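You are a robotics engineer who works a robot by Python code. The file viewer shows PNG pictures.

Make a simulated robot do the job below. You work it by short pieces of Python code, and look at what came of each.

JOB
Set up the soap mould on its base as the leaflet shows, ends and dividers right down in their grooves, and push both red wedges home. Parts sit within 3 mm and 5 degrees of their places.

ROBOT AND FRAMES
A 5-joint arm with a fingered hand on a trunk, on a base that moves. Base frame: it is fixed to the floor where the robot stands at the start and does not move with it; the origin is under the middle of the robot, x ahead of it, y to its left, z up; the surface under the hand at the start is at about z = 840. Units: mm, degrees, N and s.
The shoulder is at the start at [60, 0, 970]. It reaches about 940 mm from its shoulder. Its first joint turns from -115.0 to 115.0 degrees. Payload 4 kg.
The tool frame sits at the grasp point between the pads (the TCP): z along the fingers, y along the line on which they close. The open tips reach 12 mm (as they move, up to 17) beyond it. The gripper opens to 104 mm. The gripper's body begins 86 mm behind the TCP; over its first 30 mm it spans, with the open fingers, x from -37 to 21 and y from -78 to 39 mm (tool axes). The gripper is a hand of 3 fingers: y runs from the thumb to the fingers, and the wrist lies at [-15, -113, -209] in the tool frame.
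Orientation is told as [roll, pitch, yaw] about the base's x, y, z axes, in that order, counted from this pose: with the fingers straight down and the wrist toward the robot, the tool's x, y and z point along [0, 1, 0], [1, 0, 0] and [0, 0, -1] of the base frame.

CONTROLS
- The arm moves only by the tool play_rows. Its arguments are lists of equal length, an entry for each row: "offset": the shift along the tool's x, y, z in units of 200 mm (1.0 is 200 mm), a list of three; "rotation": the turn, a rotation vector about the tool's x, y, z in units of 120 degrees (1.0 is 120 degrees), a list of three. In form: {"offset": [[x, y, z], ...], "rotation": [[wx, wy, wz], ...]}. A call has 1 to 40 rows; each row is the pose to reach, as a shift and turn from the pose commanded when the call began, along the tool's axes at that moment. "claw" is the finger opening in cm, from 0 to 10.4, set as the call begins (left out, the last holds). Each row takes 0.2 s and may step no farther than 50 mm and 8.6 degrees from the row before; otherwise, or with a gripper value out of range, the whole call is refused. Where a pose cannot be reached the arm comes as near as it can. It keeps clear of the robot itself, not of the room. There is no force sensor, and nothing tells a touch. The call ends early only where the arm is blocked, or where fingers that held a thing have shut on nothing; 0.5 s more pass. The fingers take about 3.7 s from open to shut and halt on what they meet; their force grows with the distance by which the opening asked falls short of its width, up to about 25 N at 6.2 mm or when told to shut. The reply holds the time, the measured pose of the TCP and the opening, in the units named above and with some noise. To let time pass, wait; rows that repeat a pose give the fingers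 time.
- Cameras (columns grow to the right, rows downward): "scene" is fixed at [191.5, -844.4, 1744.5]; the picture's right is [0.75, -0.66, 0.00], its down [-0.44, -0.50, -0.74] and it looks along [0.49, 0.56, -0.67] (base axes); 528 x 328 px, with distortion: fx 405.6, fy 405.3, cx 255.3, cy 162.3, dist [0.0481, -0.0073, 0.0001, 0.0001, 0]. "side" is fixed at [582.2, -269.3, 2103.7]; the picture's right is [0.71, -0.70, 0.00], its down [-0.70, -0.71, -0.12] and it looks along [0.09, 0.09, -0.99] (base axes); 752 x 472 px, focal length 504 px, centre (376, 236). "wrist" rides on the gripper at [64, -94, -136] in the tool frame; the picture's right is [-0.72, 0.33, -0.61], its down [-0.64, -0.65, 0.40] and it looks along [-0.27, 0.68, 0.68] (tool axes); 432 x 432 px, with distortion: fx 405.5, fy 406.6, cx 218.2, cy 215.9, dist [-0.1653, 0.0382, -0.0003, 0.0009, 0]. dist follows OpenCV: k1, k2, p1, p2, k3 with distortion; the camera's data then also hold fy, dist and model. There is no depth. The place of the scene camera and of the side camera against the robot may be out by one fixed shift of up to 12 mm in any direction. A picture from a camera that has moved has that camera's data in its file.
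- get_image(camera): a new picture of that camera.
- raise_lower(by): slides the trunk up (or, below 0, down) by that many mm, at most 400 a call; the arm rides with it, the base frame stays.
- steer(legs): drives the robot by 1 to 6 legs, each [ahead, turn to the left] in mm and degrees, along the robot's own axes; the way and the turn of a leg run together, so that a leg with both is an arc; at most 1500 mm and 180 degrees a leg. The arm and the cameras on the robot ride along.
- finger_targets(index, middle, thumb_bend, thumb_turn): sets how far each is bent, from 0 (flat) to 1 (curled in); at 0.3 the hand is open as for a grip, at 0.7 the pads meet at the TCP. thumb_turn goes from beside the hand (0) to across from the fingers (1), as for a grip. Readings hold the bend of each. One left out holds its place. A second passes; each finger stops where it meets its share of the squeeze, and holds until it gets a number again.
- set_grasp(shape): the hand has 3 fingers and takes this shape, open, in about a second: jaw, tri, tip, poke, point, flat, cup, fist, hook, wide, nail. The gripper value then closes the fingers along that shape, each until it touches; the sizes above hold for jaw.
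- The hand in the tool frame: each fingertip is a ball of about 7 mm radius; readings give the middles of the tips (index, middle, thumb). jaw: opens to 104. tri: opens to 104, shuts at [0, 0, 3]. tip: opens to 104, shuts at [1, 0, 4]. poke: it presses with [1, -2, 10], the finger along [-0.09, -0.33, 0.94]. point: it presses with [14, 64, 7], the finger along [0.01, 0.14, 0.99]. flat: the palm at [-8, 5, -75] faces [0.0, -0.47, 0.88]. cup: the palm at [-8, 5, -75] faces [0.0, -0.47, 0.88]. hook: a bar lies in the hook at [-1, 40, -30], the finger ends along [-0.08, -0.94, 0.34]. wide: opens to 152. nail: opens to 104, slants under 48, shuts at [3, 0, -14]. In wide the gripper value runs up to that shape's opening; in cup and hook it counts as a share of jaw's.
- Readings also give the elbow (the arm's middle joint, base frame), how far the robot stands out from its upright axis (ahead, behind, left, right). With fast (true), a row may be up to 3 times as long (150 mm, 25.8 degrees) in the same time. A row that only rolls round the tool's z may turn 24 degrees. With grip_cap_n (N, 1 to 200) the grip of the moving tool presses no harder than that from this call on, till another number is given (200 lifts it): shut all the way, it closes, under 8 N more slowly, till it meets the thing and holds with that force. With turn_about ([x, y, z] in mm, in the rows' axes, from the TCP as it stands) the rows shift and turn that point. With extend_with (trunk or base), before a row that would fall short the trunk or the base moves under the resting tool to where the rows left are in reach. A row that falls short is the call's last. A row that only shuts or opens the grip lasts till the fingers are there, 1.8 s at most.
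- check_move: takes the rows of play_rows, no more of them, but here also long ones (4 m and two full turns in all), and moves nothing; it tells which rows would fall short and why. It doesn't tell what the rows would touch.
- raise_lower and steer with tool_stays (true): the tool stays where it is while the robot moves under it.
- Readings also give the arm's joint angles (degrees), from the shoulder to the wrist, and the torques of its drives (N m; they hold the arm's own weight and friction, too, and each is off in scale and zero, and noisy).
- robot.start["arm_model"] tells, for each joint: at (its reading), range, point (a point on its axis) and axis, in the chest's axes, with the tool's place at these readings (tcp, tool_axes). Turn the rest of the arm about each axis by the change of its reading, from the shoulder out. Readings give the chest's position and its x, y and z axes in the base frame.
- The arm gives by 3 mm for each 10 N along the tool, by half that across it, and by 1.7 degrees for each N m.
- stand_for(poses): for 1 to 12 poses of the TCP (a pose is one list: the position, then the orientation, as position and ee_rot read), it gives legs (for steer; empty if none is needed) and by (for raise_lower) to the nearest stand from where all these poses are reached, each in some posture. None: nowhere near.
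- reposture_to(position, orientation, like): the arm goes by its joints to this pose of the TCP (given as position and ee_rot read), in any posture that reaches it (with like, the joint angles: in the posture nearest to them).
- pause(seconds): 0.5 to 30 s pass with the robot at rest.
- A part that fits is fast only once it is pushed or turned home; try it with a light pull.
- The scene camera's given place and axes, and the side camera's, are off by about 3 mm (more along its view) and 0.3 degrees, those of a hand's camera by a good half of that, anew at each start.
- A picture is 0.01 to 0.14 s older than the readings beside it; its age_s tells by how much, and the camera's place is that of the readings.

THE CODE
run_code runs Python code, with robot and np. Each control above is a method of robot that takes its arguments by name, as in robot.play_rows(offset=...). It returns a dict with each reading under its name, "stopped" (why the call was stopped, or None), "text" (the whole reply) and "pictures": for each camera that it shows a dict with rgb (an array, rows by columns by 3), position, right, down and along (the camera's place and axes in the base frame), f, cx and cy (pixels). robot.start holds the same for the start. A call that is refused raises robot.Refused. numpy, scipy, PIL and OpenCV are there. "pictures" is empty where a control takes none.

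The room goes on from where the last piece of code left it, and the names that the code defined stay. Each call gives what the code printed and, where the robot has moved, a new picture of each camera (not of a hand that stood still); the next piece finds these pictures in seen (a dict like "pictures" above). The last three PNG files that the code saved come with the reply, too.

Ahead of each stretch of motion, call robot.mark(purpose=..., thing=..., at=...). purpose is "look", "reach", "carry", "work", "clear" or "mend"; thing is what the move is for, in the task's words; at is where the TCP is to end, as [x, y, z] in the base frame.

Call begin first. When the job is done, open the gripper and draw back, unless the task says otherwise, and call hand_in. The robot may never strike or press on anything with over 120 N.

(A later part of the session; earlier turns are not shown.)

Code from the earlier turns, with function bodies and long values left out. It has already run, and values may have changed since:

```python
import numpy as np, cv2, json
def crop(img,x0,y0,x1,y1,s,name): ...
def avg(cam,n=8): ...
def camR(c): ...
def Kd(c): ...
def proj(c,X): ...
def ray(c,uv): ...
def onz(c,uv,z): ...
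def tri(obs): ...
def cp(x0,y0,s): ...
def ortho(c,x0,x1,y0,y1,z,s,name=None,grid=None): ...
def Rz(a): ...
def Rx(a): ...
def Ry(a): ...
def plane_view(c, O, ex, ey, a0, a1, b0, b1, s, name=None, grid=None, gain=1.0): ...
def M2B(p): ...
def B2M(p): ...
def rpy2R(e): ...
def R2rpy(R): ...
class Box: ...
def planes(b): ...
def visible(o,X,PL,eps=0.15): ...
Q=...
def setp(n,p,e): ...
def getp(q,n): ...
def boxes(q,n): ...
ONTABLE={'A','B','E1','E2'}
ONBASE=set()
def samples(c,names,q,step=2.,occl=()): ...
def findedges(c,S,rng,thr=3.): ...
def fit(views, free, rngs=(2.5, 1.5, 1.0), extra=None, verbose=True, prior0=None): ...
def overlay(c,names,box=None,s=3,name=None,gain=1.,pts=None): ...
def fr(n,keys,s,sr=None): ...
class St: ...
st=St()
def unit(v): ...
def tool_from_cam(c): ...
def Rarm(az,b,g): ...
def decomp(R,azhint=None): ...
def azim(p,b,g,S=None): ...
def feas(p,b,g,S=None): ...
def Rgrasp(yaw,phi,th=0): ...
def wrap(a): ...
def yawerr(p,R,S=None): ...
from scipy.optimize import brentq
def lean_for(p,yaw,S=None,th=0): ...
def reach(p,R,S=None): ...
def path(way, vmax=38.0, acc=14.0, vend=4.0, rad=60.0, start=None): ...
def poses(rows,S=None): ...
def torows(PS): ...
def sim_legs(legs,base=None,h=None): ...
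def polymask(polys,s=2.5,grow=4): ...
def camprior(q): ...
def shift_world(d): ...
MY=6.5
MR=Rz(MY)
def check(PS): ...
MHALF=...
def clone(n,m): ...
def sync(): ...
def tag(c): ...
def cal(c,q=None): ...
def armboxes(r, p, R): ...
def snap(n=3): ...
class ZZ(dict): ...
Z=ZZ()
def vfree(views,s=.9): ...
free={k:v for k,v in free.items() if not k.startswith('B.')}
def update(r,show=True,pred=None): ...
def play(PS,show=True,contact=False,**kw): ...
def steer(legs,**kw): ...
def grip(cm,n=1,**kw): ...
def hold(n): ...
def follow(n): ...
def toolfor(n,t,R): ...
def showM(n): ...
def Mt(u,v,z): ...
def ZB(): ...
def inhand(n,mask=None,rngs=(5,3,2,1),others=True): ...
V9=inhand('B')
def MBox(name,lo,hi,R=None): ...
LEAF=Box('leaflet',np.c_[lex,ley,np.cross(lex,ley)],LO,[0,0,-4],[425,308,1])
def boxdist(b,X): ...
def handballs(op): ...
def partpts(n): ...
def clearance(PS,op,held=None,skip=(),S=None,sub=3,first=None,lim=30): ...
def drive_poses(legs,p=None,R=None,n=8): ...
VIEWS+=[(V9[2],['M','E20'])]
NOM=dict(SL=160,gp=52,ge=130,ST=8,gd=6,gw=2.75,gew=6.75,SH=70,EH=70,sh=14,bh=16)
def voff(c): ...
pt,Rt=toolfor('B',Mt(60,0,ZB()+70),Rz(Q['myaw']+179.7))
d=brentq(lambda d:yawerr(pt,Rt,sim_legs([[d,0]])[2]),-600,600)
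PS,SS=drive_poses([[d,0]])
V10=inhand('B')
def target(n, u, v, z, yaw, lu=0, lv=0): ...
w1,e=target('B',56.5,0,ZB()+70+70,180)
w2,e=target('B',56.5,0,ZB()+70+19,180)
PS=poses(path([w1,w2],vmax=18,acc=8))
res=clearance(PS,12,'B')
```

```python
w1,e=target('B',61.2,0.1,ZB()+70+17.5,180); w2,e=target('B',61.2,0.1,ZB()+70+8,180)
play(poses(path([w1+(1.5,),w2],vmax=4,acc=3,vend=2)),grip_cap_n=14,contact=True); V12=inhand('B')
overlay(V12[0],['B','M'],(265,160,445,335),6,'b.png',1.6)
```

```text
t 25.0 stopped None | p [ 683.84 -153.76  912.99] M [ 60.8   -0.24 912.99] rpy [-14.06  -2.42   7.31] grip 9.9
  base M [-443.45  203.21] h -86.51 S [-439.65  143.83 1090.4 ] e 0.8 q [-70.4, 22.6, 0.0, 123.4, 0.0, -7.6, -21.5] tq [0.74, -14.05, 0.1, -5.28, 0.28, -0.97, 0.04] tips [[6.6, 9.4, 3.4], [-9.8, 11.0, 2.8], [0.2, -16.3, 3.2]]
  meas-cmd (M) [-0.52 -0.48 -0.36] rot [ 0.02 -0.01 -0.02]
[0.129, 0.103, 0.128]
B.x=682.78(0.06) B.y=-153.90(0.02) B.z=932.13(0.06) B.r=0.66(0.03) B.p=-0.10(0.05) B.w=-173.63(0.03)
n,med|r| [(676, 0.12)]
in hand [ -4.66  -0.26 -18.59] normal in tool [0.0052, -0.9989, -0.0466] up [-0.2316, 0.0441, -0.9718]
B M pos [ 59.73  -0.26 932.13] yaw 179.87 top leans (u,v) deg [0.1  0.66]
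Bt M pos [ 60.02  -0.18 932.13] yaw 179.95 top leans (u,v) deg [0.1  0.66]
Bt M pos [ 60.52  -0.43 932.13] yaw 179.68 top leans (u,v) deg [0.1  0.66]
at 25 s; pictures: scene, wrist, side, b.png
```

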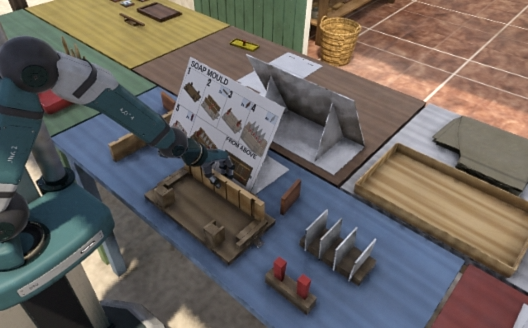

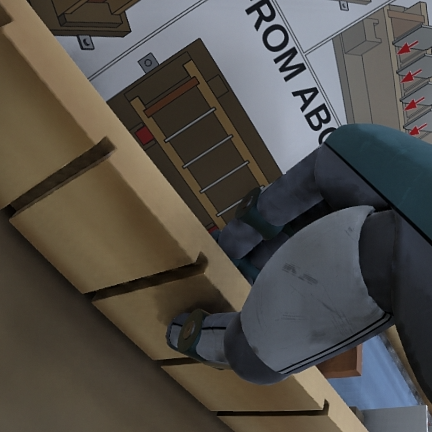

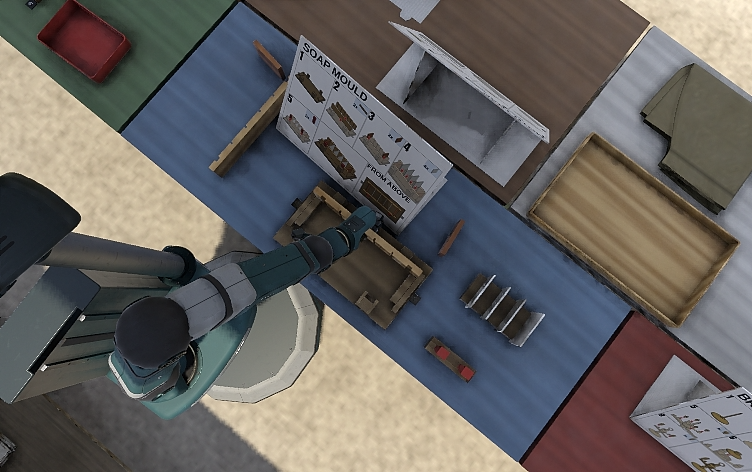

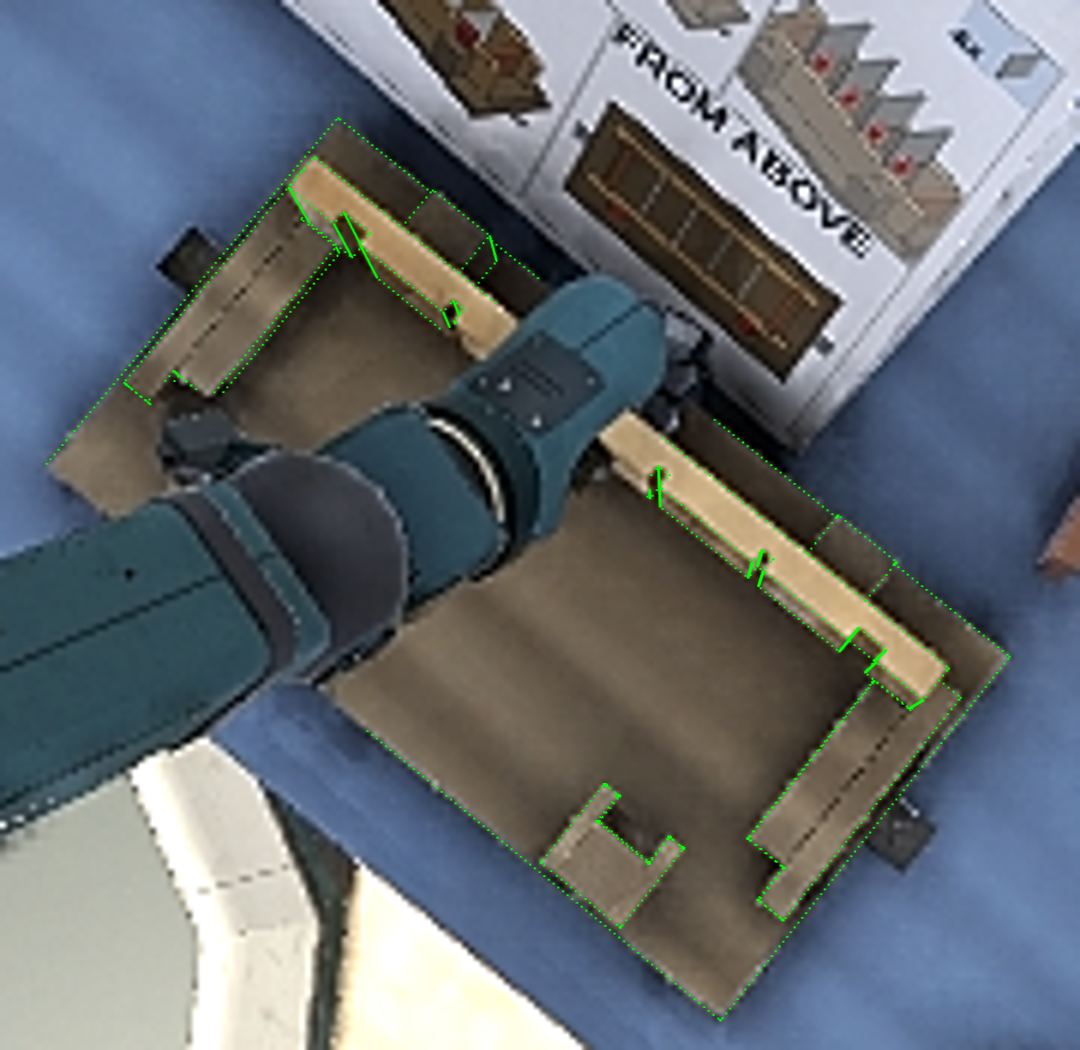

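```python
def rel(du,dv,dz,base=None):
    p,R=base or st.cmd; _,b,g=decomp(R); return (p+MR@np.array([du,dv,dz],float),b,g)
play(poses(path([rel(0,0,-8.5)],vmax=5,acc=3,vend=2)),contact=True); V13=inhand('B',others=False)
if Q['B.z']<ZB()+71:
    robot.mark(purpose='clear',thing='side board',at=rel(-60,15,85)[0].tolist())
    grip(4.4)
    PS=poses(path([rel(0,0,55),rel(-60,15,85)])); clearance(PS,44); play(PS)
    V14=snap(); V14[2]['mask']=MHALF; ONBASE.add('B')
    fit([(V14[0],['B','M']),(V14[1],['B','M'])],fr('B','xyw',5),(2,1)); showM('B')
    overlay(V14[2],['B','M'],None,2.5,'a.png',1.4)
    clone('A0','A'); clone('E10','E1'); clone('E20','E2')
    for legs in([[260,0],[130,42]],[[330,0],[130,44]],[[400,0],[100,42]]):
        b,h,S=sim_legs(legs); pA=np.array([Q['A.x'],Q['A.y'],890.]); f=lean_for(pA,Q['A.w'],S); RA=Rgrasp(Q['A.w'],f); az,b_,g_=decomp(RA)
        print(legs,'base',B2M(np.r_[b,0]),h-MY,'S',B2M(S),'lean',f,'az',az-MY,'j1',az-h,b_,g_)
        clearance([(pA+[0,0,60],RA),(pA,RA)],44,S=S,first=(pA+[0,0,100],RA),lim=60)
        PS,SS=drive_poses(legs); clearance(PS,44,S=SS,lim=60)
```

```text
t 26.0 stopped None | p [ 684.65 -154.22  907.05] M [ 61.56  -0.8  907.05] rpy [-14.06  -2.43   7.45] grip 9.9
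  base M [-443.6   203.22] h -86.51 S [-440.12  142.75 1090.5 ] e -0.9 q [-70.4, 23.7, 0.0, 123.4, 0.0, -8.6, -21.4] tq [0.14, -12.68, 0.1, -4.79, 0.26, -0.89, 0.09] tips [[6.6, 9.4, 3.4], [-9.9, 9.7, 2.8], [0.2, -16.3, 3.2]]
  meas-cmd (M) [ 0.24 -1.03  2.2 ] rot [ 0.02 -0.03  0.03]
[0.1, 0.107, 0.131]
B.x=683.41(0.07) B.y=-154.77(0.02) B.z=926.49(0.07) B.r=0.01(0.03) B.p=-0.13(0.06) B.w=-173.52(0.03)
n,med|r| [(684, 0.14)]
in hand [ -5.11  -0.48 -18.8 ] normal in tool [0.0056, -0.9989, -0.0474] up [-0.2426, 0.0447, -0.9691]
B M pos [ 60.26  -1.2  926.49] yaw 179.98 top leans (u,v) deg [0.13 0.01]
at 26 s; pictures: scene, wrist, side
```

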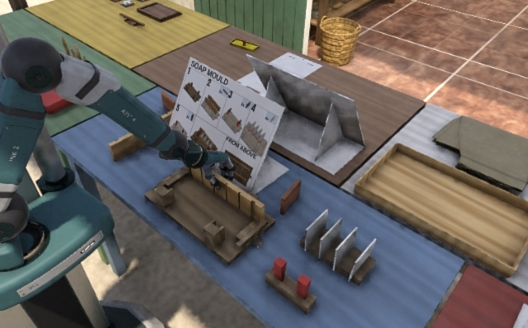

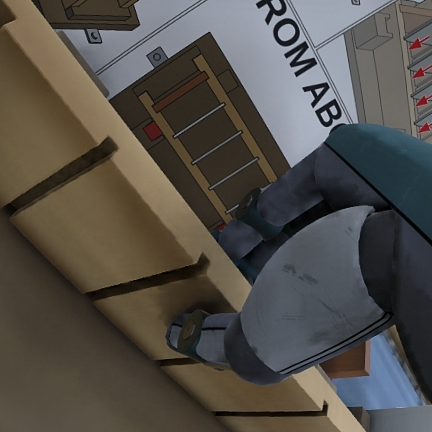

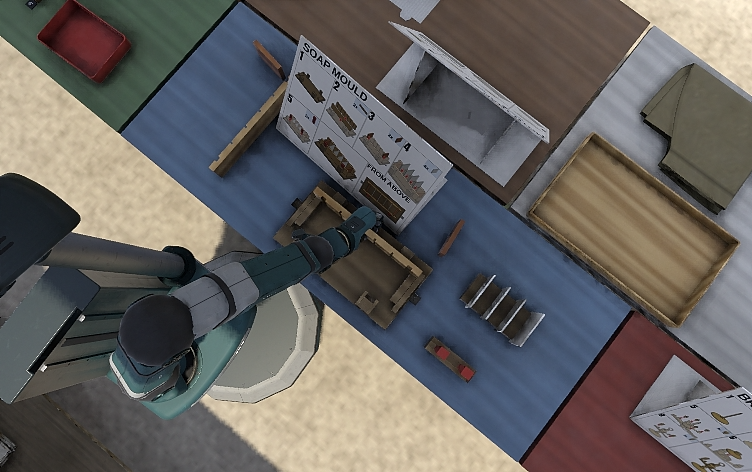

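```python
robot.mark(purpose='clear',thing='side board',at=rel(-60,15,85)[0].tolist())
grip(4.4)
PS=poses(path([rel(0,0,55),rel(-60,15,85)])); clearance(PS,44); play(PS)
V14=snap(); V14[2]['mask']=MHALF; ONBASE.add('B')
fit([(V14[0],['B','M']),(V14[1],['B','M'])],fr('B','xyw',5),(2,1)); showM('B')
overlay(V14[2],['B','M'],None,2.5,'a.png',1.4)
clone('A0','A'); clone('E10','E1'); clone('E20','E2')
for legs in([[260,0],[130,42]],[[330,0],[130,44]],[[400,0],[100,42]]):
    b,h,S=sim_legs(legs); pA=np.array([Q['A.x'],Q['A.y'],890.]); f=lean_for(pA,Q['A.w'],S); RA=Rgrasp(Q['A.w'],f); az,b_,g_=decomp(RA)
    print(legs,'base',B2M(np.r_[b,0]),h-MY,'S',B2M(S),'lean',f,'az',az-MY,'j1',az-h,b_,g_)
    clearance([(pA+[0,0,60],RA),(pA,RA)],44,S=S,first=(pA+[0,0,100],RA),lim=60)
    PS,SS=drive_poses(legs); clearance(PS,44,S=SS,lim=60)
```

```text
t 27.2 stopped None | p [ 685.56 -153.34  906.56] M [ 62.56  -0.02 906.56] rpy [-14.08  -2.54   7.59] grip 43.6
  base M [-443.39  203.25] h -86.50 S [-440.    142.42 1090.4 ] e -1.4 q [-70.5, 23.8, 0.0, 123.4, 0.0, -8.8, -21.4] tq [0.89, -13.93, 0.21, -3.88, 0.25, -0.53, 0.06] tips [[5.7, 28.8, 4.2], [-9.6, 28.9, 4.0], [0.1, -31.2, 3.5]]
  meas-cmd (M) [ 1.24 -0.26  1.71] rot [ 0.01 -0.14  0.16]
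clearance {'hand-B': (13.3, 1)} rows 6 max reach 396
t 28.8 stopped None | p [ 623.36 -144.6   989.71] M [  1.74  15.7  989.71] rpy [-14.15  -2.56   7.4 ] grip 43.6
  base M [-443.44  203.26] h -86.51 S [-439.94  142.85 1090.4 ] e -0.8 q [-70.2, 4.5, 0.0, 132.6, 0.0, 1.2, -21.6] tq [1.37, -10.22, 0.19, -4.72, 0.29, -0.49, 0.04] tips [[5.7, 28.8, 4.2], [-9.6, 28.9, 4.0], [-0.5, -29.7, 3.3]]
  meas-cmd (M) [ 0.94  1.02 -0.32] rot [-0.07 -0.16  0.07]
B.x=683.22(0.12) B.y=-153.95(0.17) B.w=-173.49(0.07)
n,med|r| [(851, 0.18), (701, 0.19)]
B M pos [ 60.17  -0.36 926.49] yaw -179.99 top leans (u,v) deg [0.13 0.01]
[[260, 0], [130, 42]] base [-374.91 -171.93    0.  ] -44.508284112686944 S [-332.12 -213.99 1090.4 ] lean -30.796859550735395 az 55.58314283986626 j1 100.0914269525532 9.684804274016166 -44.724492962377624
clearance {'hand-A': (14.6, 2), 'hand-leaflet': (37.7, 2), 'hand-table': (38.0, 2), 'hand-leafletfoot': (44.2, 2)} rows 2 max reach 602
clearance {'hand-B': (54.0, 13)} rows 16 max reach 347
[[330, 0], [130, 44]] base [-368.76 -240.61    0.  ] -42.508284112686944 S [-324.53 -281.16 1090.4 ] lean -27.152188616218247 az 58.577579065226516 j1 101.08586317791347 7.7148096334626715 -40.43868131441742
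clearance {'hand-A': (14.6, 2), 'hand-leaflet': (37.8, 2), 'hand-table': (38.2, 2), 'hand-leafletfoot': (44.2, 2)} rows 2 max reach 661
clearance {'hand-B': (54.0, 14), 'hand-D1': (51.5, 9), 'hand-W1': (50.9, 8), 'hand-D2': (60.0, 8)} rows 16 max reach 347
[[400, 0], [100, 42]] base [-378.55 -284.98    0.  ] -44.508284112686944 S [-335.76 -327.04 1090.4 ] lean -26.09993001604429 az 59.499696651368666 j1 104.00798076405562 7.1769422748920775 -39.14707918513284
clearance {'hand-A': (14.6, 2), 'hand-leaflet': (37.8, 2), 'hand-table': (38.3, 2), 'hand-leafletfoot': (44.2, 2)} rows 2 max reach 708
clearance {'hand-B': (54.0, 16), 'hand-W1': (50.9, 7), 'hand-D1': (50.8, 11), 'hand-D2': (50.7, 9), 'hand-W2': (53.4, 8), 'hand-D3': (53.5, 8)} rows 16 max reach 347
at 29 s; pictures: scene, wrist, side, a.png
```

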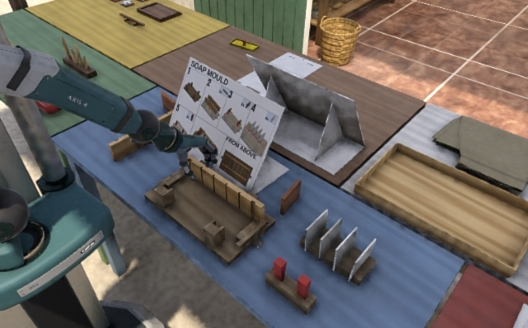

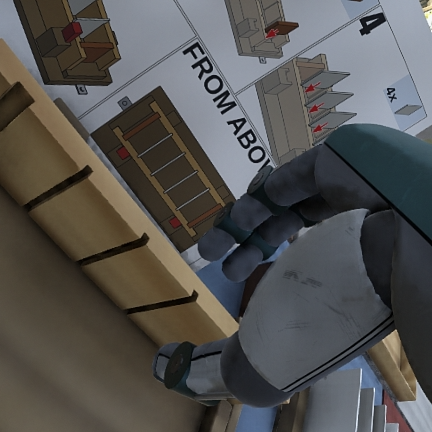

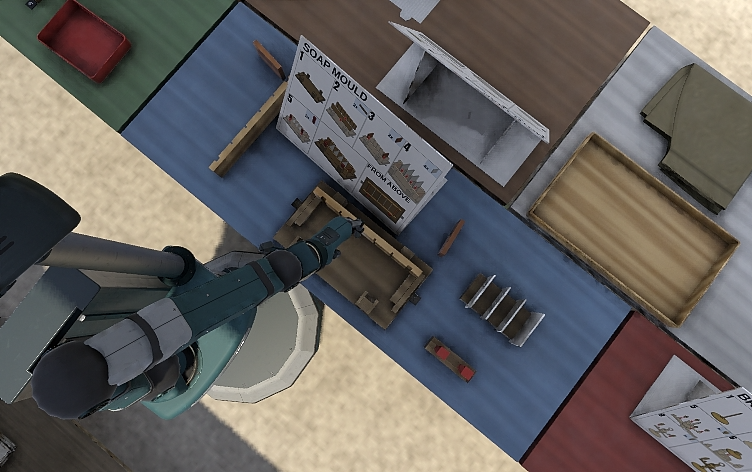

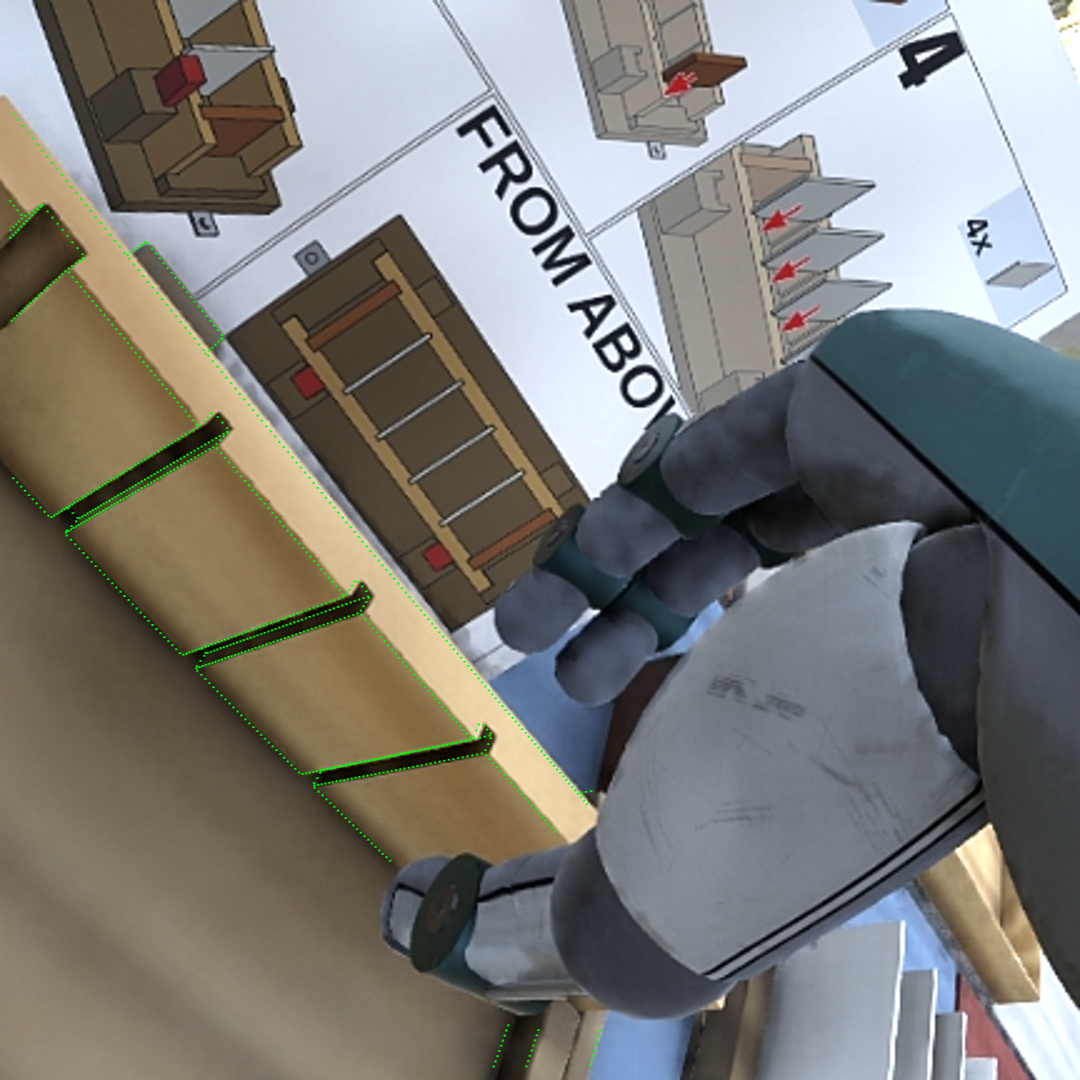

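```python
Q['B.p']=0;Q['B.r']=0
legs=[[250,0],[100,48]]; pA=np.array([Q['A.x'],Q['A.y'],889.])
PS,SS=drive_poses(legs); res=clearance(PS,44,S=SS,lim=40); assert not res
robot.mark(purpose='reach',thing='second side board',at=pA.tolist())
steer(legs)
f=lean_for(pA,Q['A.w'],th=2); RA=Rgrasp(Q['A.w'],f,2); az,bA,gA=decomp(RA); print(f,az-st.h, RA.T@[0,0,1], RA.T@getp(Q,'A')[1][:,0])
f=lean_for(pA,Q['A.w'],th=-2); RA=Rgrasp(Q['A.w'],f,-2); az,bA,gA=decomp(RA); print(f,az-st.h, RA.T@[0,0,1], RA.T@getp(Q,'A')[1][:,0])
PS=poses(path([(M2B([55,370,985]),bA,gA),(pA+[0,0,55],bA,gA)])); clearance(PS,44,lim=60); print(check(PS))
```

```text
clearance {} rows 16 max reach 347
t 32.8 stopped None | p [670.18 -80.49 988.94] M [ 55.53  74.1  988.94] rpy [-14.17  -2.43  55.04] grip 43.6
  base M [-384.3  -130.59] h -38.87 S [-337.95 -167.65 1087.8 ] e 1.0 q [-70.2, 4.5, 0.0, 132.7, 0.0, 1.3, -21.6] tq [0.74, -10.01, 0.24, -4.88, 0.25, -0.57, 0.09] tips [[5.7, 28.8, 4.2], [-9.6, 28.9, 4.0], [-0.5, -29.7, 3.3]]
-31.334688787852574 92.04711286474802 [-0.52 -0.03 -0.85] [ 0.    1.   -0.03]
-36.7296163443136 92.20157256470127 [-0.6   0.03 -0.8 ] [-0.    1.    0.03]
clearance {'hand-B': (52.0, 5), 'hand-A': (30.1, 14)} rows 14 max reach 547
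None
at 33 s; pictures: scene, wrist, side
```

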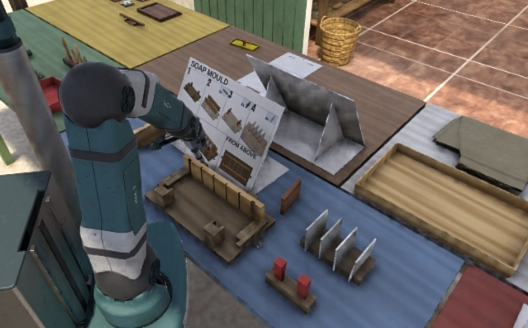

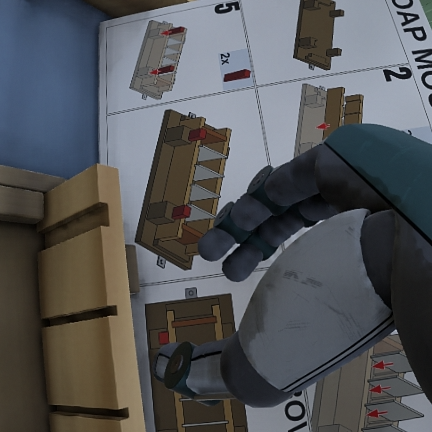

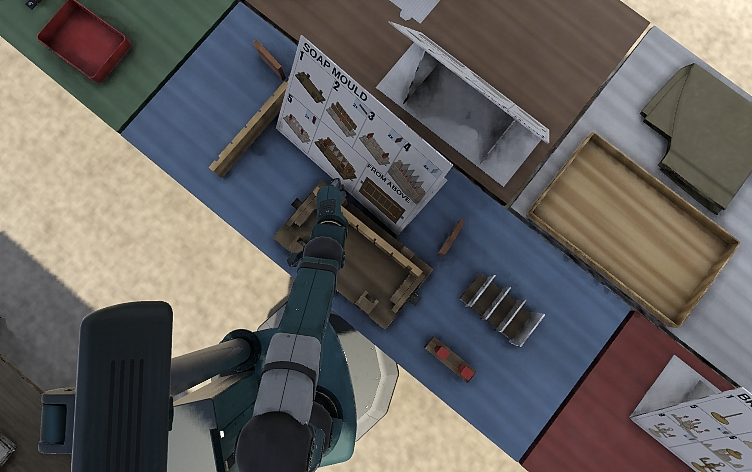

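```python
V15=snap(); V15[2]['mask']=MHALF
play(PS)
V16=snap(); V16[2]['mask']=MHALF; V16[2]['occl']=[LEAF]
clone('B','B4'); Q['B4.p']=Q['B4.r']=0
VIEWS+=[(V14[2],['M','B4']),(V15[2],['M','B4']),(V16[2],['A0','E10']),(V15[0],['M','B4']),(V15[1],['M','B4'])]; free.update(vfree(VIEWS)); free.update(fr('B4','xyw',5))
fit(VIEWS,free,(2,1.5,1),camprior,prior0=Z)
overlay(V16[2],['A0','E10'],None,2.5,'a.png',1.4)
```

```text
t 36.1 stopped None | p [678.34 238.98 944.11] M [ 99.79 390.59 944.11] rpy [-36.75  -1.61  97.55] grip 43.6
  base M [-384.3  -130.59] h -38.92 S [-337.19 -168.6  1087.8 ] e -0.8 q [-92.2, 41.1, 0.0, 89.6, 0.0, -2.2, -49.9] tq [0.75, -18.78, 0.02, -5.82, 0.27, -0.69, 0.05] tips [[5.7, 28.8, 4.2], [-9.6, 28.9, 4.0], [-0.5, -29.7, 3.3]]
  meas-cmd (M) [ 0.75 -0.4   0.21] rot [ 0.   -0.    0.08]
zt=839.18(0.83) mx=622.77(0.43) my=-161.02(0.47) myaw=6.53(0.05) bh=16.92(0.26) bu=95.09(0.12) bv=179.89(0.16) ph=54.72(0.30) pu0=68.89(0.24) pu1=89.67(0.29) pv=104.00(0.11) pw=14.88(0.09) sh=13.55(0.22) iu0=-30.97(0.35) iu1=51.03(0.21) iv=142.45(0.13) ov0=161.23(0.19) ov1=173.91(0.14) ou0=-47.50(0.44) ou1=67.95(0.25) ku0=-89.95(0.30) ku1=-50.55(0.19) kum=-63.64(0.27) kw0=12.99(0.28) kw1=20.01(0.20) SL=160.00(0.06) ST=7.90(0.02) SH=69.52(0.11) gp=51.99(0.02) ge=130.08(0.05) EW=47.60(0.33) ET=5.71(0.10) EH=69.76(0.24) side.x=3.59(1.61) side.y=1.19(1.59) side.z=0.39(0.77) side.r=-0.09(0.07) side.p=0.33(0.07) side.w=-0.09(0.04) scene.x=4.14(1.33) scene.y=0.86(1.29) scene.z=-3.73(0.86) scene.r=0.37(0.06) scene.p=0.27(0.06) scene.w=-0.15(0.04) wrist.x=-1.68(0.74) wrist.y=-0.49(0.48) wrist.z=3.08(0.69) wrist.r=0.30(0.05) wrist.p=-0.08(0.04) wrist.w=0.20(0.04) gd=6.07(0.04) gw=2.74(0.01) gew=6.77(0.04) A0.x=677.56(0.46) A0.y=238.56(0.58) A0.w=96.31(0.06) B0.x=905.89(0.63) B0.y=-534.05(0.57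) B0.w=179.39(0.07) E10.x=816.12(0.53) E10.y=341.37(0.76) E10.w=-2.03(0.28) E20.x=820.37(0.65) E20.y=-305.26(0.54) E20.w=-75.93(0.26) B1.x=901.73(0.61) B1.y=-484.74(0.57) B1.w=179.64(0.06) B2.x=898.10(0.59) B2.y=-434.88(0.56) B2.w=179.67(0.06) v1.x=0.26(0.69) v1.y=0.50(0.60) v1.z=0.35(0.76) v2.x=1.09(0.65) v2.y=-0.21(0.57) v2.z=0.81(0.78) v3.x=-1.20(0.48) v3.y=0.50(0.43) v3.z=0.10(0.51) v4.x=-0.26(0.43) v4.y=-0.89(0.42) v4.z=1.00(0.37) v5.x=0.88(0.41) v5.y=0.82(0.40) v5.z=-0.22(0.36) v11.x=0.25(0.43) v11.y=0.78(0.38) v11.z=0.03(0.55) v17.x=0.45(0.38) v17.y=0.42(0.37) v17.z=-0.89(0.38) v18.x=0.52(0.47) v18.y=-0.65(0.44) v18.z=-0.53(0.38) v19.x=0.40(0.57) v19.y=-0.25(0.55) v19.z=-0.70(0.39) B4.x=682.87(0.43) B4.y=-153.94(0.49) B4.w=-173.58(0.06)
n,med|r| [(1665, 0.14), (1323, 0.15), (54, 0.09), (63, 0.14), (283, 0.1), (317, 0.15), (197, 0.38), (450, 0.12), (344, 0.19), (198, 0.2), (608, 0.15), (165, 0.15), (544, 0.1), (600, 0.16), (346, 0.12), (737, 0.18), (716, 0.17)]
at 36 s; pictures: scene, wrist, side, a.png
```

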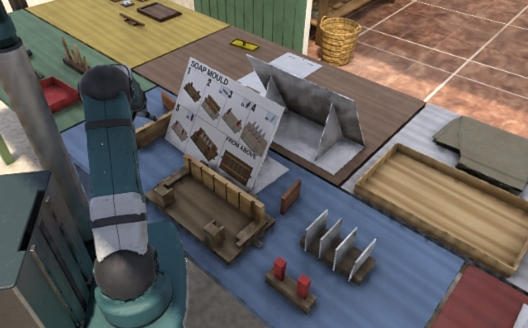

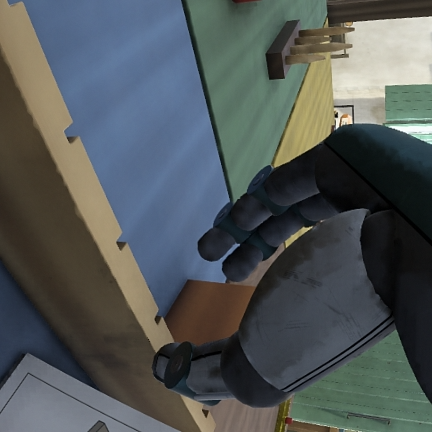

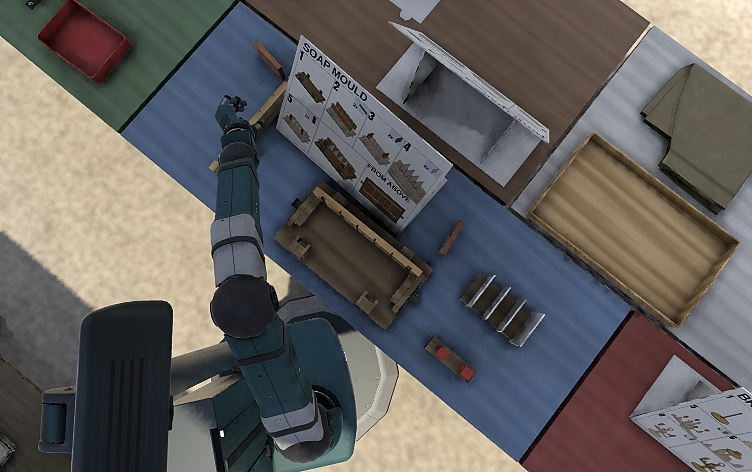

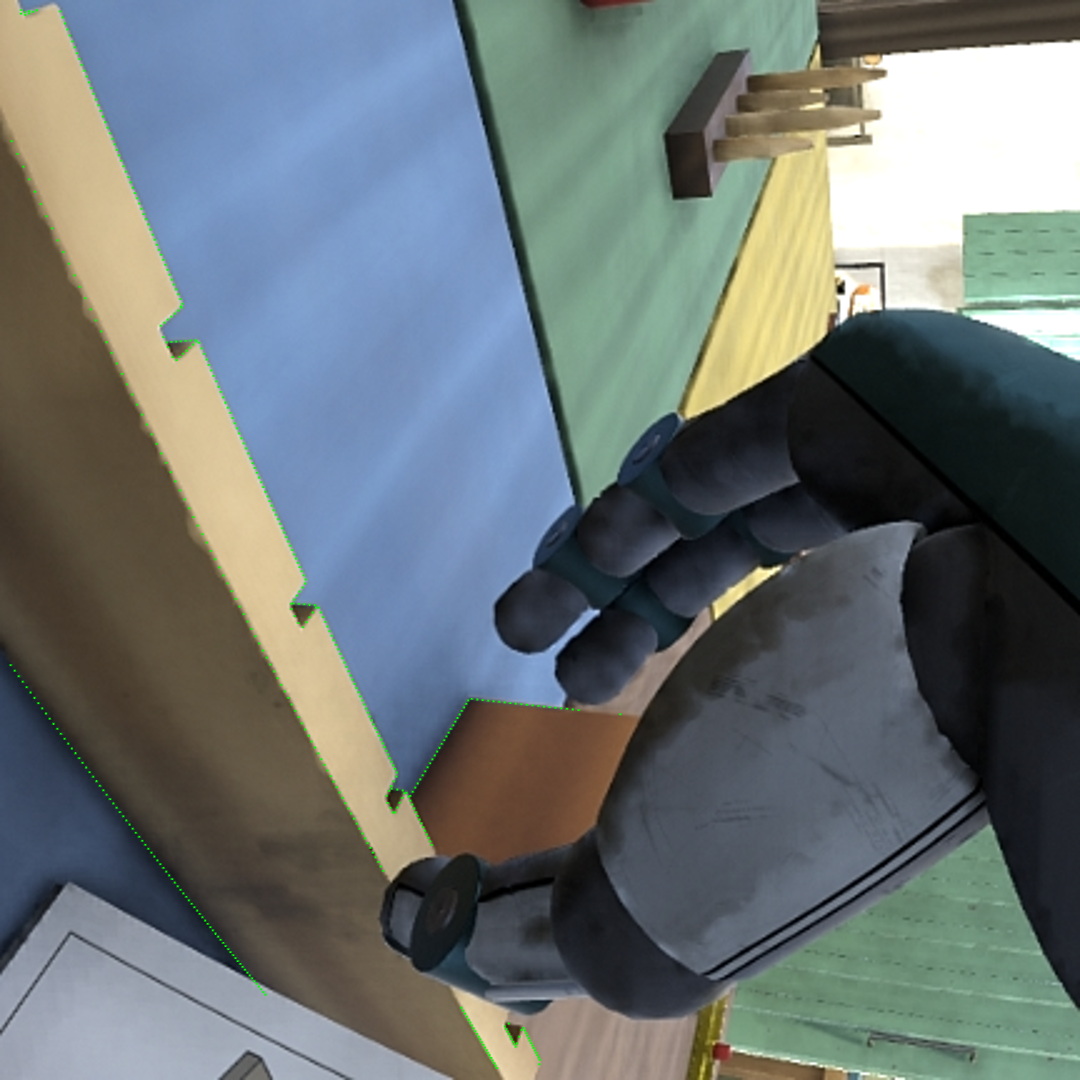

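```python
def relocate(V):
    st.p=V[2]['tool'][0]+voff(V[2]); st.cmd=(st.p.copy(),st.cmd[1]); st.var=.1
relocate(V16); clone('A0','A'); clone('E10','E1'); clone('E20','E2'); clone('B4','B')
tA,RA_=getp(Q,'A'); pA=np.array([tA[0],tA[1],Q['zt']+69.5-20])+RA_@[1.0,2.3,0]; print(B2M(pA),B2M(tA))
f=lean_for(pA,Q['A.w'],th=-2); az,bA,gA=decomp(Rgrasp(Q['A.w'],f,-2))
PS=poses(path([(pA,bA,gA)],vmax=20)); clearance(PS,44,lim=40); play(PS)
V17=snap(2); V17[2]['mask']=MHALF; V17[2]['occl']=[LEAF]; clone('A','At'); fit([(V17[2],['At'])],fr('At','xyw',5),(3,2,1))
if np.hypot(Q['At.x']-Q['A.x'],Q['At.y']-Q['A.y'])<2.5:
    grip(0.,grip_cap_n=14); ONTABLE.discard('A'); Q['A.z']=Q['zt']+69.5; hold('A'); V18=inhand('A',others=False)
    overlay(V18[2],['A'],None,2.5,'a.png',1.4)
    _,b_,g_=decomp(st.cmd[1])
    PS=poses(path([rel(-5,0,100)+(40,),(M2B([-45,335,1005]),b_,g_),(M2B([-55,140,1005]),b_,g_)],vmax=30,acc=8)); clearance(PS,12,'A',lim=60,skip=('table',)); print(check(PS))
```

```text
[ 96.67 391.28 888.68] [ 98.97 390.27 872.84]
clearance {'hand-A': (13.5, 4), 'hand-leaflet': (38.3, 4), 'hand-table': (37.2, 4)} rows 4 max reach 547
t 37.4 stopped None | p [675.01 239.21 888.62] M [ 96.52 391.2  888.62] rpy [-36.68  -1.51  97.64] grip 43.6
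  base M [-384.25 -130.59] h -38.92 S [-338.23 -167.8  1087.8 ] e 1.2 q [-92.5, 46.7, 0.0, 90.2, 0.0, -8.2, -49.7] tq [0.85, -19.57, 0.16, -5.13, 0.24, -0.54, 0.05] tips [[5.7, 28.8, 4.2], [-9.6, 28.9, 4.0], [-0.5, -29.7, 3.3]]
  meas-cmd (M) [-0.48 -0.22 -0.18] rot [-0.09 -0.31  0.14]
At.x=677.76(0.12) At.y=239.77(0.06) At.w=96.23(0.04)
n,med|r| [(236, 0.15)]
t 39.2 stopped None | p [674.82 239.32 888.15] M [ 96.34 391.33 888.15] rpy [-36.67  -1.53  97.62] grip 9.1
  base M [-384.25 -130.54] h -38.92 S [-338.33 -167.66 1087.8 ] e 1.4 q [-92.5, 46.7, 0.0, 90.1, 0.0, -8.2, -49.7] tq [1.18, -19.14, 0.22, -5.08, 0.26, -0.58, 0.07] tips [[6.8, 9.0, 5.9], [-11.4, 10.4, 2.1], [0.2, -16.2, 2.7]]
  meas-cmd (M) [-0.18  0.13 -0.47] rot [-0.08 -0.3   0.12]
in hand [-14.37  -0.56 -14.93] normal in tool [-0.0025, 0.9994, 0.0351] up [-0.597, 0.0267, -0.8018]
[0.11, 0.117, 0.109]
A.x=677.99(0.17) A.y=237.52(0.25) A.z=908.25(0.13) A.r=-0.01(0.06) A.p=-1.08(0.12) A.w=96.20(0.10)
n,med|r| [(258, 0.17)]
in hand [-14.36  -1.67 -14.43] normal in tool [-0.0152, 0.9997, 0.0211] up [-0.5967, 0.0079, -0.8025]
A M pos [ 99.28 389.18 908.25] yaw 89.70 top leans (u,v) deg [-0.02 -1.08]
clearance {'hand-leaflet': (43.8, 1), 'hand-leafletfoot': (49.3, 1), 'A-leaflet': (6.6, 7), 'A-leafletfoot': (22.9, 1), 'A-E1': (31.5, 3), 'A-B': (29.2, 18), 'A-M': (43.9, 18)} rows 18 max reach 546
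None
at 39 s; pictures: scene, wrist, side, a.png
```

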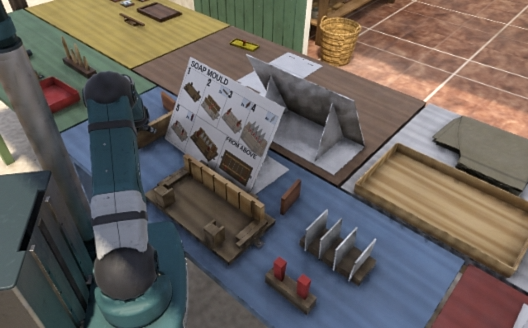

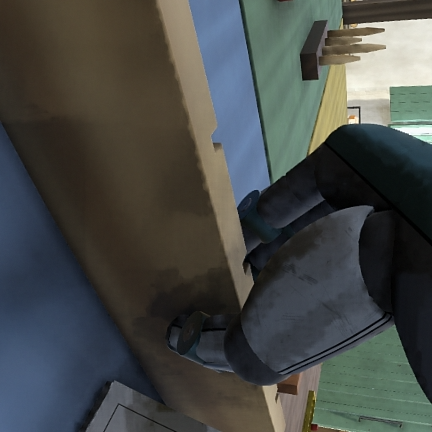

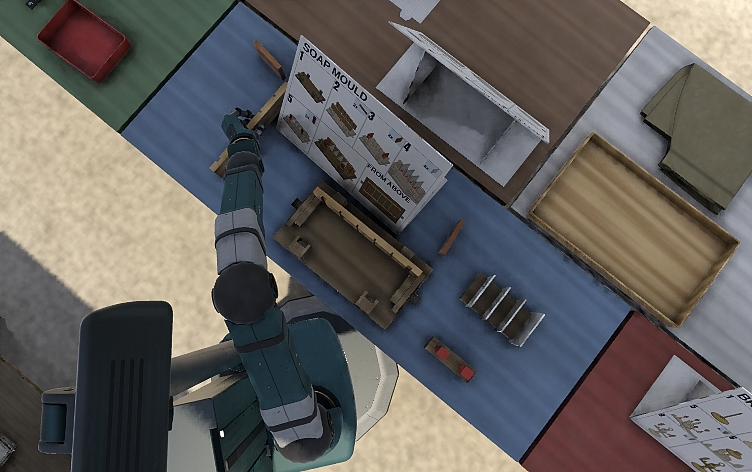

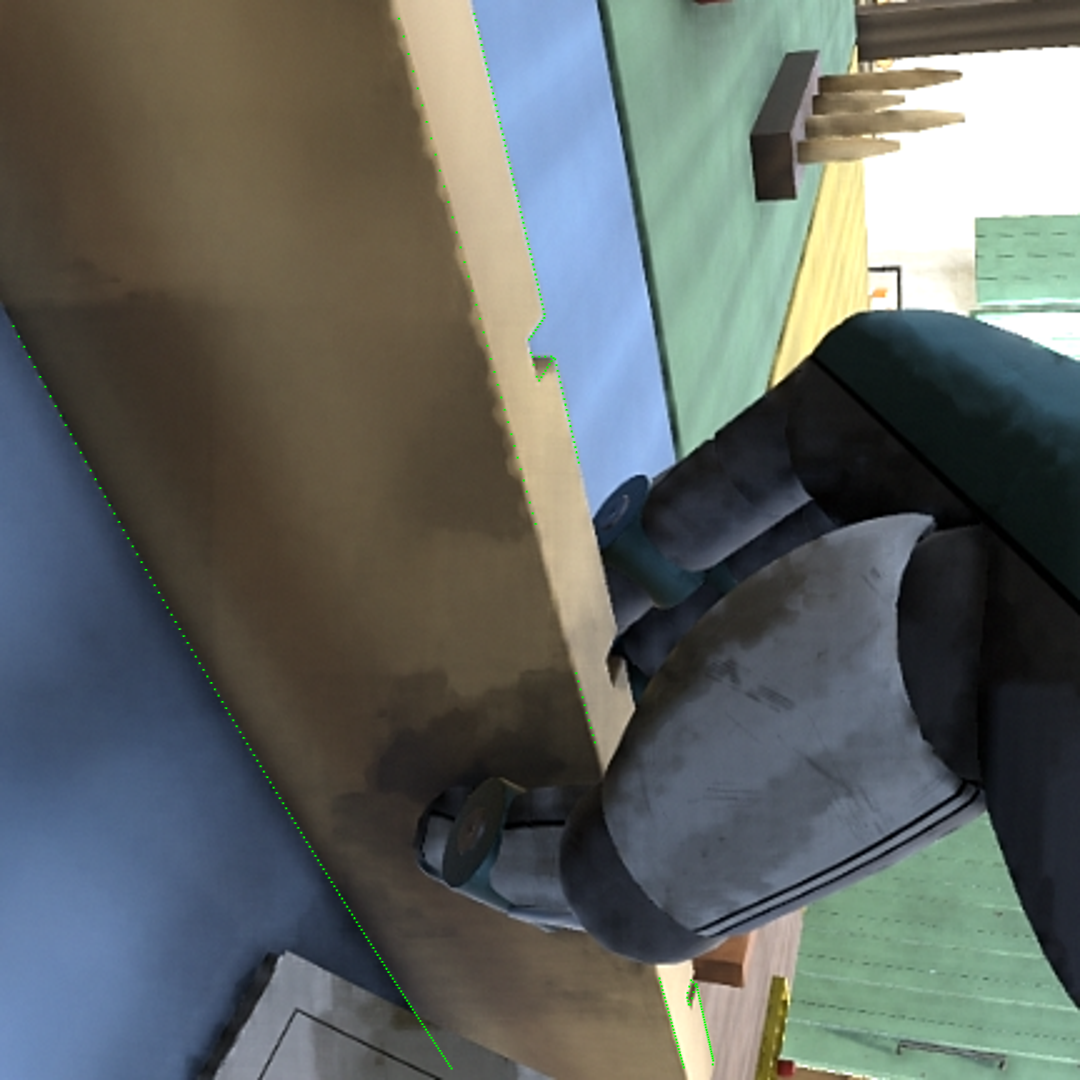

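```python
PS=poses(path([rel(-8,4,100)+(40,),(M2B([-45,378,1005]),b_,g_,70),(M2B([-55,140,1005]),b_,g_)],vmax=30,acc=8)); res=clearance(PS,12,'A',lim=60,skip=('table',)); ck=check(PS); print(ck, max(decomp(R)[0]-st.h for p,R in PS))
assert ck is None and min(v[0] for v in res.values())>18
robot.mark(purpose='carry',thing='second side board',at=Mt(-41,0,905).tolist())
play(PS); V19=inhand('A')
overlay(V19[2],['A','B','M'],None,2.5,'a.png',1.4)
```

```text
clearance {'hand-leaflet': (43.9, 1), 'hand-leafletfoot': (49.3, 1), 'A-leaflet': (22.9, 1), 'A-leafletfoot': (23.0, 1), 'A-E1': (27.7, 4), 'A-B': (29.2, 19), 'A-M': (43.9, 19)} rows 19 max reach 546
None 100.34766722829076
t 43.6 stopped None | p [ 552.96  -27.36 1005.6 ] M [ -54.93  140.16 1005.6 ] rpy [-36.28  -1.38  93.8 ] grip 7.7
  base M [-384.31 -130.63] h -38.92 S [-337.56 -168.38 1087.8 ] e -0.1 q [-88.7, -6.2, 0.0, 146.7, 0.0, -11.5, -49.6] tq [1.17, -6.97, 0.22, -5.74, 0.29, -0.8, 0.01] tips [[6.8, 9.0, 5.9], [-11.0, 9.0, 3.7], [0.9, -16.3, 2.2]]
  meas-cmd (M) [0.19 0.43 1.62] rot [-0.23  0.11  0.22]
[0.125, 0.132, 0.124]
A.x=556.18(0.18) A.y=-28.95(0.23) A.z=1024.90(0.13) A.r=1.27(0.05) A.p=-0.78(0.12) A.w=91.60(0.07)
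n,med|r| [(283, 0.12)]
in hand [-13.95  -1.34 -13.75] normal in tool [-0.0248, 0.9992, 0.0311] up [-0.6089, 0.0096, -0.7932]
A M pos [ -51.91  138.21 1024.9 ] yaw 85.10 top leans (u,v) deg [ 1.2  -0.89]
At M pos [ -52.02  138.42 1024.9 ] yaw 85.16 top leans (u,v) deg [ 1.2  -0.88]
At M pos [ -50.52  139.53 1024.9 ] yaw 85.48 top leans (u,v) deg [ 1.21 -0.88]
at 44 s; pictures: scene, wrist, side, a.png
```

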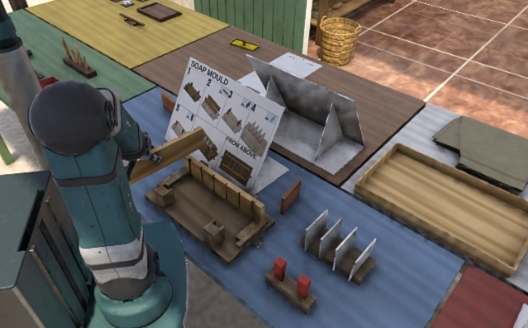

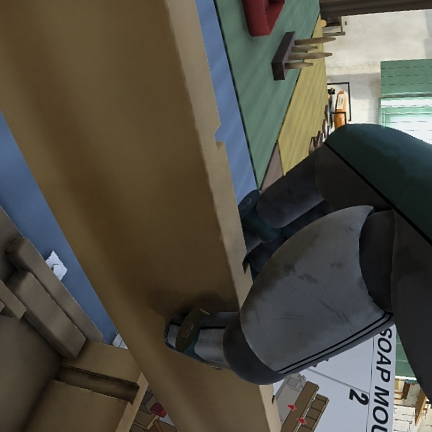

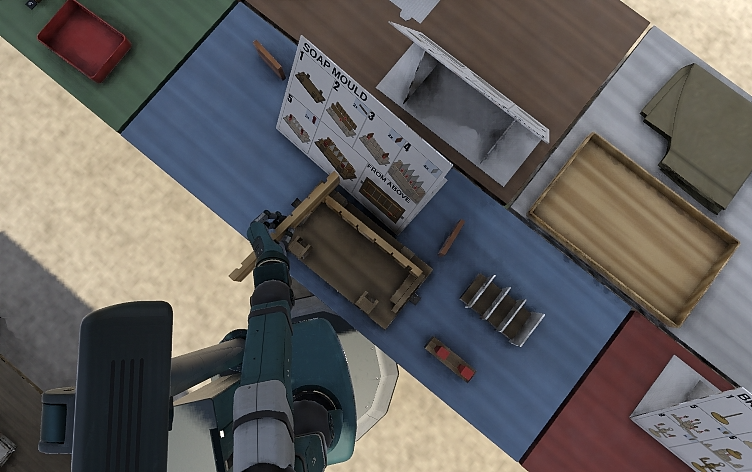

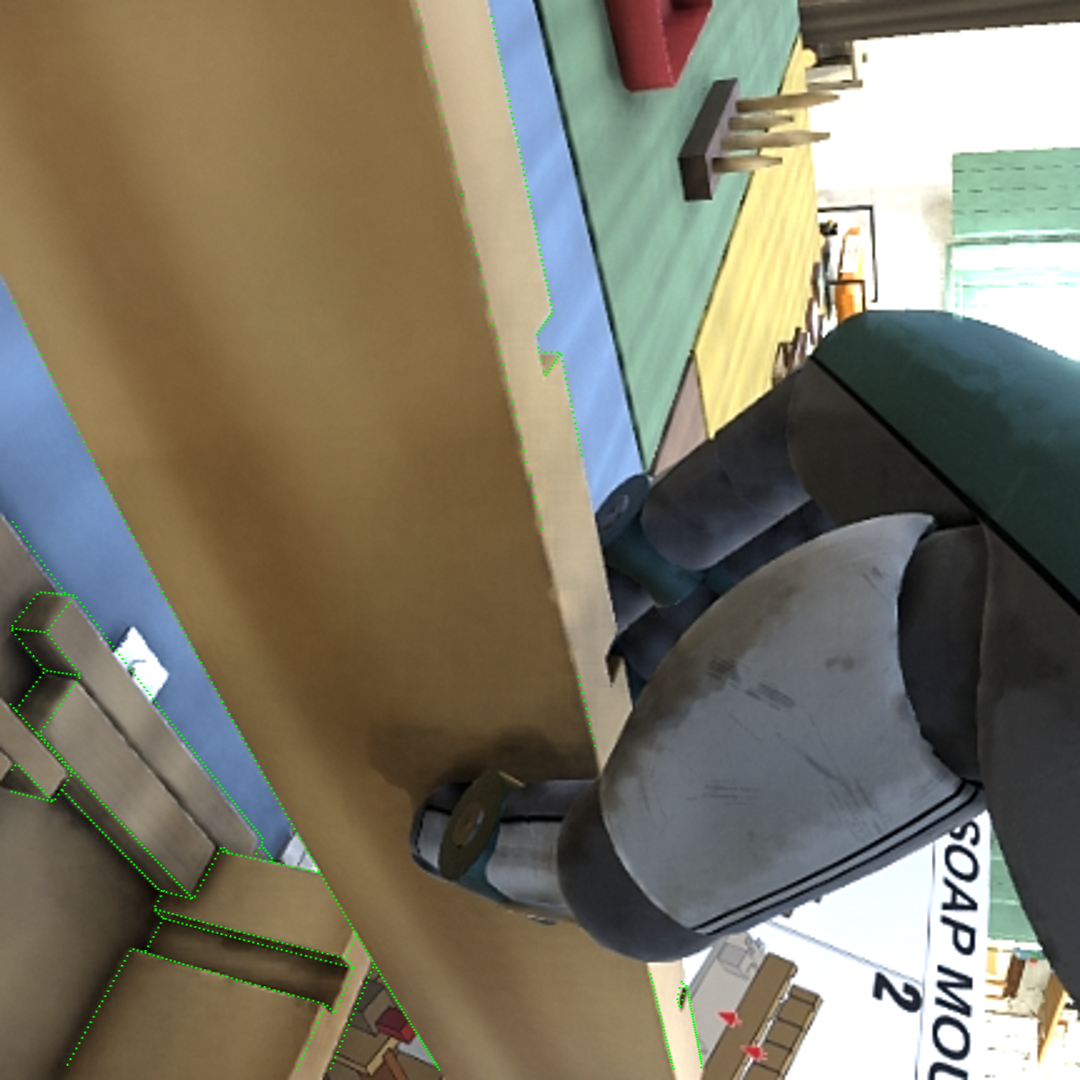

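```python
clone('A','A1'); V19w=dict(V19[2]); V19w['occl']=boxes(Q,'A1'); VIEWS+=[(V19w,['M','B4'])]; free.update(vfree(VIEWS))
fit(VIEWS,free,(1.5,1),camprior,prior0=Z,verbose=False); print({k:round(Q[k],2) for k in 'zt bh mx my myaw SH SL ph sh pu0 iu1 iu0 ku1 kum kw0 ov0 wrist.x wrist.y wrist.z'.split()}); clone('B4','B')
MO=np.array([Q['mx'],Q['my'],0.]); MY=Q['myaw']; MR=Rz(MY); showM('B')
pt,Rt=toolfor('A',Mt(-41,0,ZB()+70),Rz(Q['myaw']))
d=brentq(lambda d:yawerr(pt,Rt,sim_legs([[-100,-48.3],[d,0]])[2]),-900,0); legs=[[-100,-48.6],[d-2,0]]; b,h,S=sim_legs(legs); print(legs,B2M(np.r_[b,0]),h-MY)
PS,SS=drive_poses(legs); res=clearance(PS,12,'A',S=SS,lim=70)
assert min(v[0] for v in res.values())>20
steer(legs); V20=inhand('A')
```

```text
{'zt': 839.26, 'bh': 16.92, 'mx': 622.69, 'my': -161.15, 'myaw': 6.53, 'SH': 69.53, 'SL': 160.0, 'ph': 54.76, 'sh': 13.47, 'pu0': 68.87, 'iu1': 51.03, 'iu0': -30.96, 'ku1': -50.54, 'kum': -63.57, 'kw0': 13.28, 'ov0': 161.33, 'wrist.x': -1.49, 'wrist.y': -0.39, 'wrist.z': 2.99}
B M pos [ 60.53   0.2  926.49] yaw 179.87 top leans (u,v) deg [0. 0.]
[[-100, -48.6], [-430.66431774011824, 0]] [-445.69  387.16    0.  ] -87.5490702954345
clearance {'A-leaflet': (25.8, 4), 'A-M': (40.8, 11), 'A-B': (26.0, 14), 'A-E2': (43.9, 7), 'A-D1': (52.7, 8)} rows 16 max reach 273
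t 48.5 stopped None | p [ 562.06  151.72 1006.44] M [ -24.65  317.74 1006.44] rpy [-36.03  -1.57  44.95] grip 7.9
  base M [-445.09  387.2 ] h -87.49 S [-442.43  326.05 1089.2 ] e -1.7 q [-88.6, -6.1, 0.0, 146.6, 0.0, -11.6, -49.2] tq [0.27, -7.08, 0.13, -5.44, 0.26, -0.89, 0.09] tips [[6.8, 9.0, 5.9], [-11.1, 9.9, 4.0], [0.5, -16.7, 3.3]]
[0.105, 0.112, 0.103]
A.x=564.12(0.27) A.y=148.12(0.13) A.z=1026.22(0.12) A.r=1.82(0.04) A.p=0.76(0.12) A.w=45.06(0.06)
n,med|r| [(292, 0.11)]
in hand [-14.88  -0.54 -13.67] normal in tool [0.0254, 0.9992, 0.0318] up [-0.6131, 0.0407, -0.789]
A M pos [ -23.01  313.93 1026.22] yaw 38.53 top leans (u,v) deg [ 1.73 -0.95]
At M pos [ -25.31  315.39 1026.22] yaw 38.48 top leans (u,v) deg [ 1.73 -0.96]
At M pos [ -24.94  314.66 1026.22] yaw 38.45 top leans (u,v) deg [ 1.73 -0.96]
at 49 s; pictures: scene, wrist, side
```

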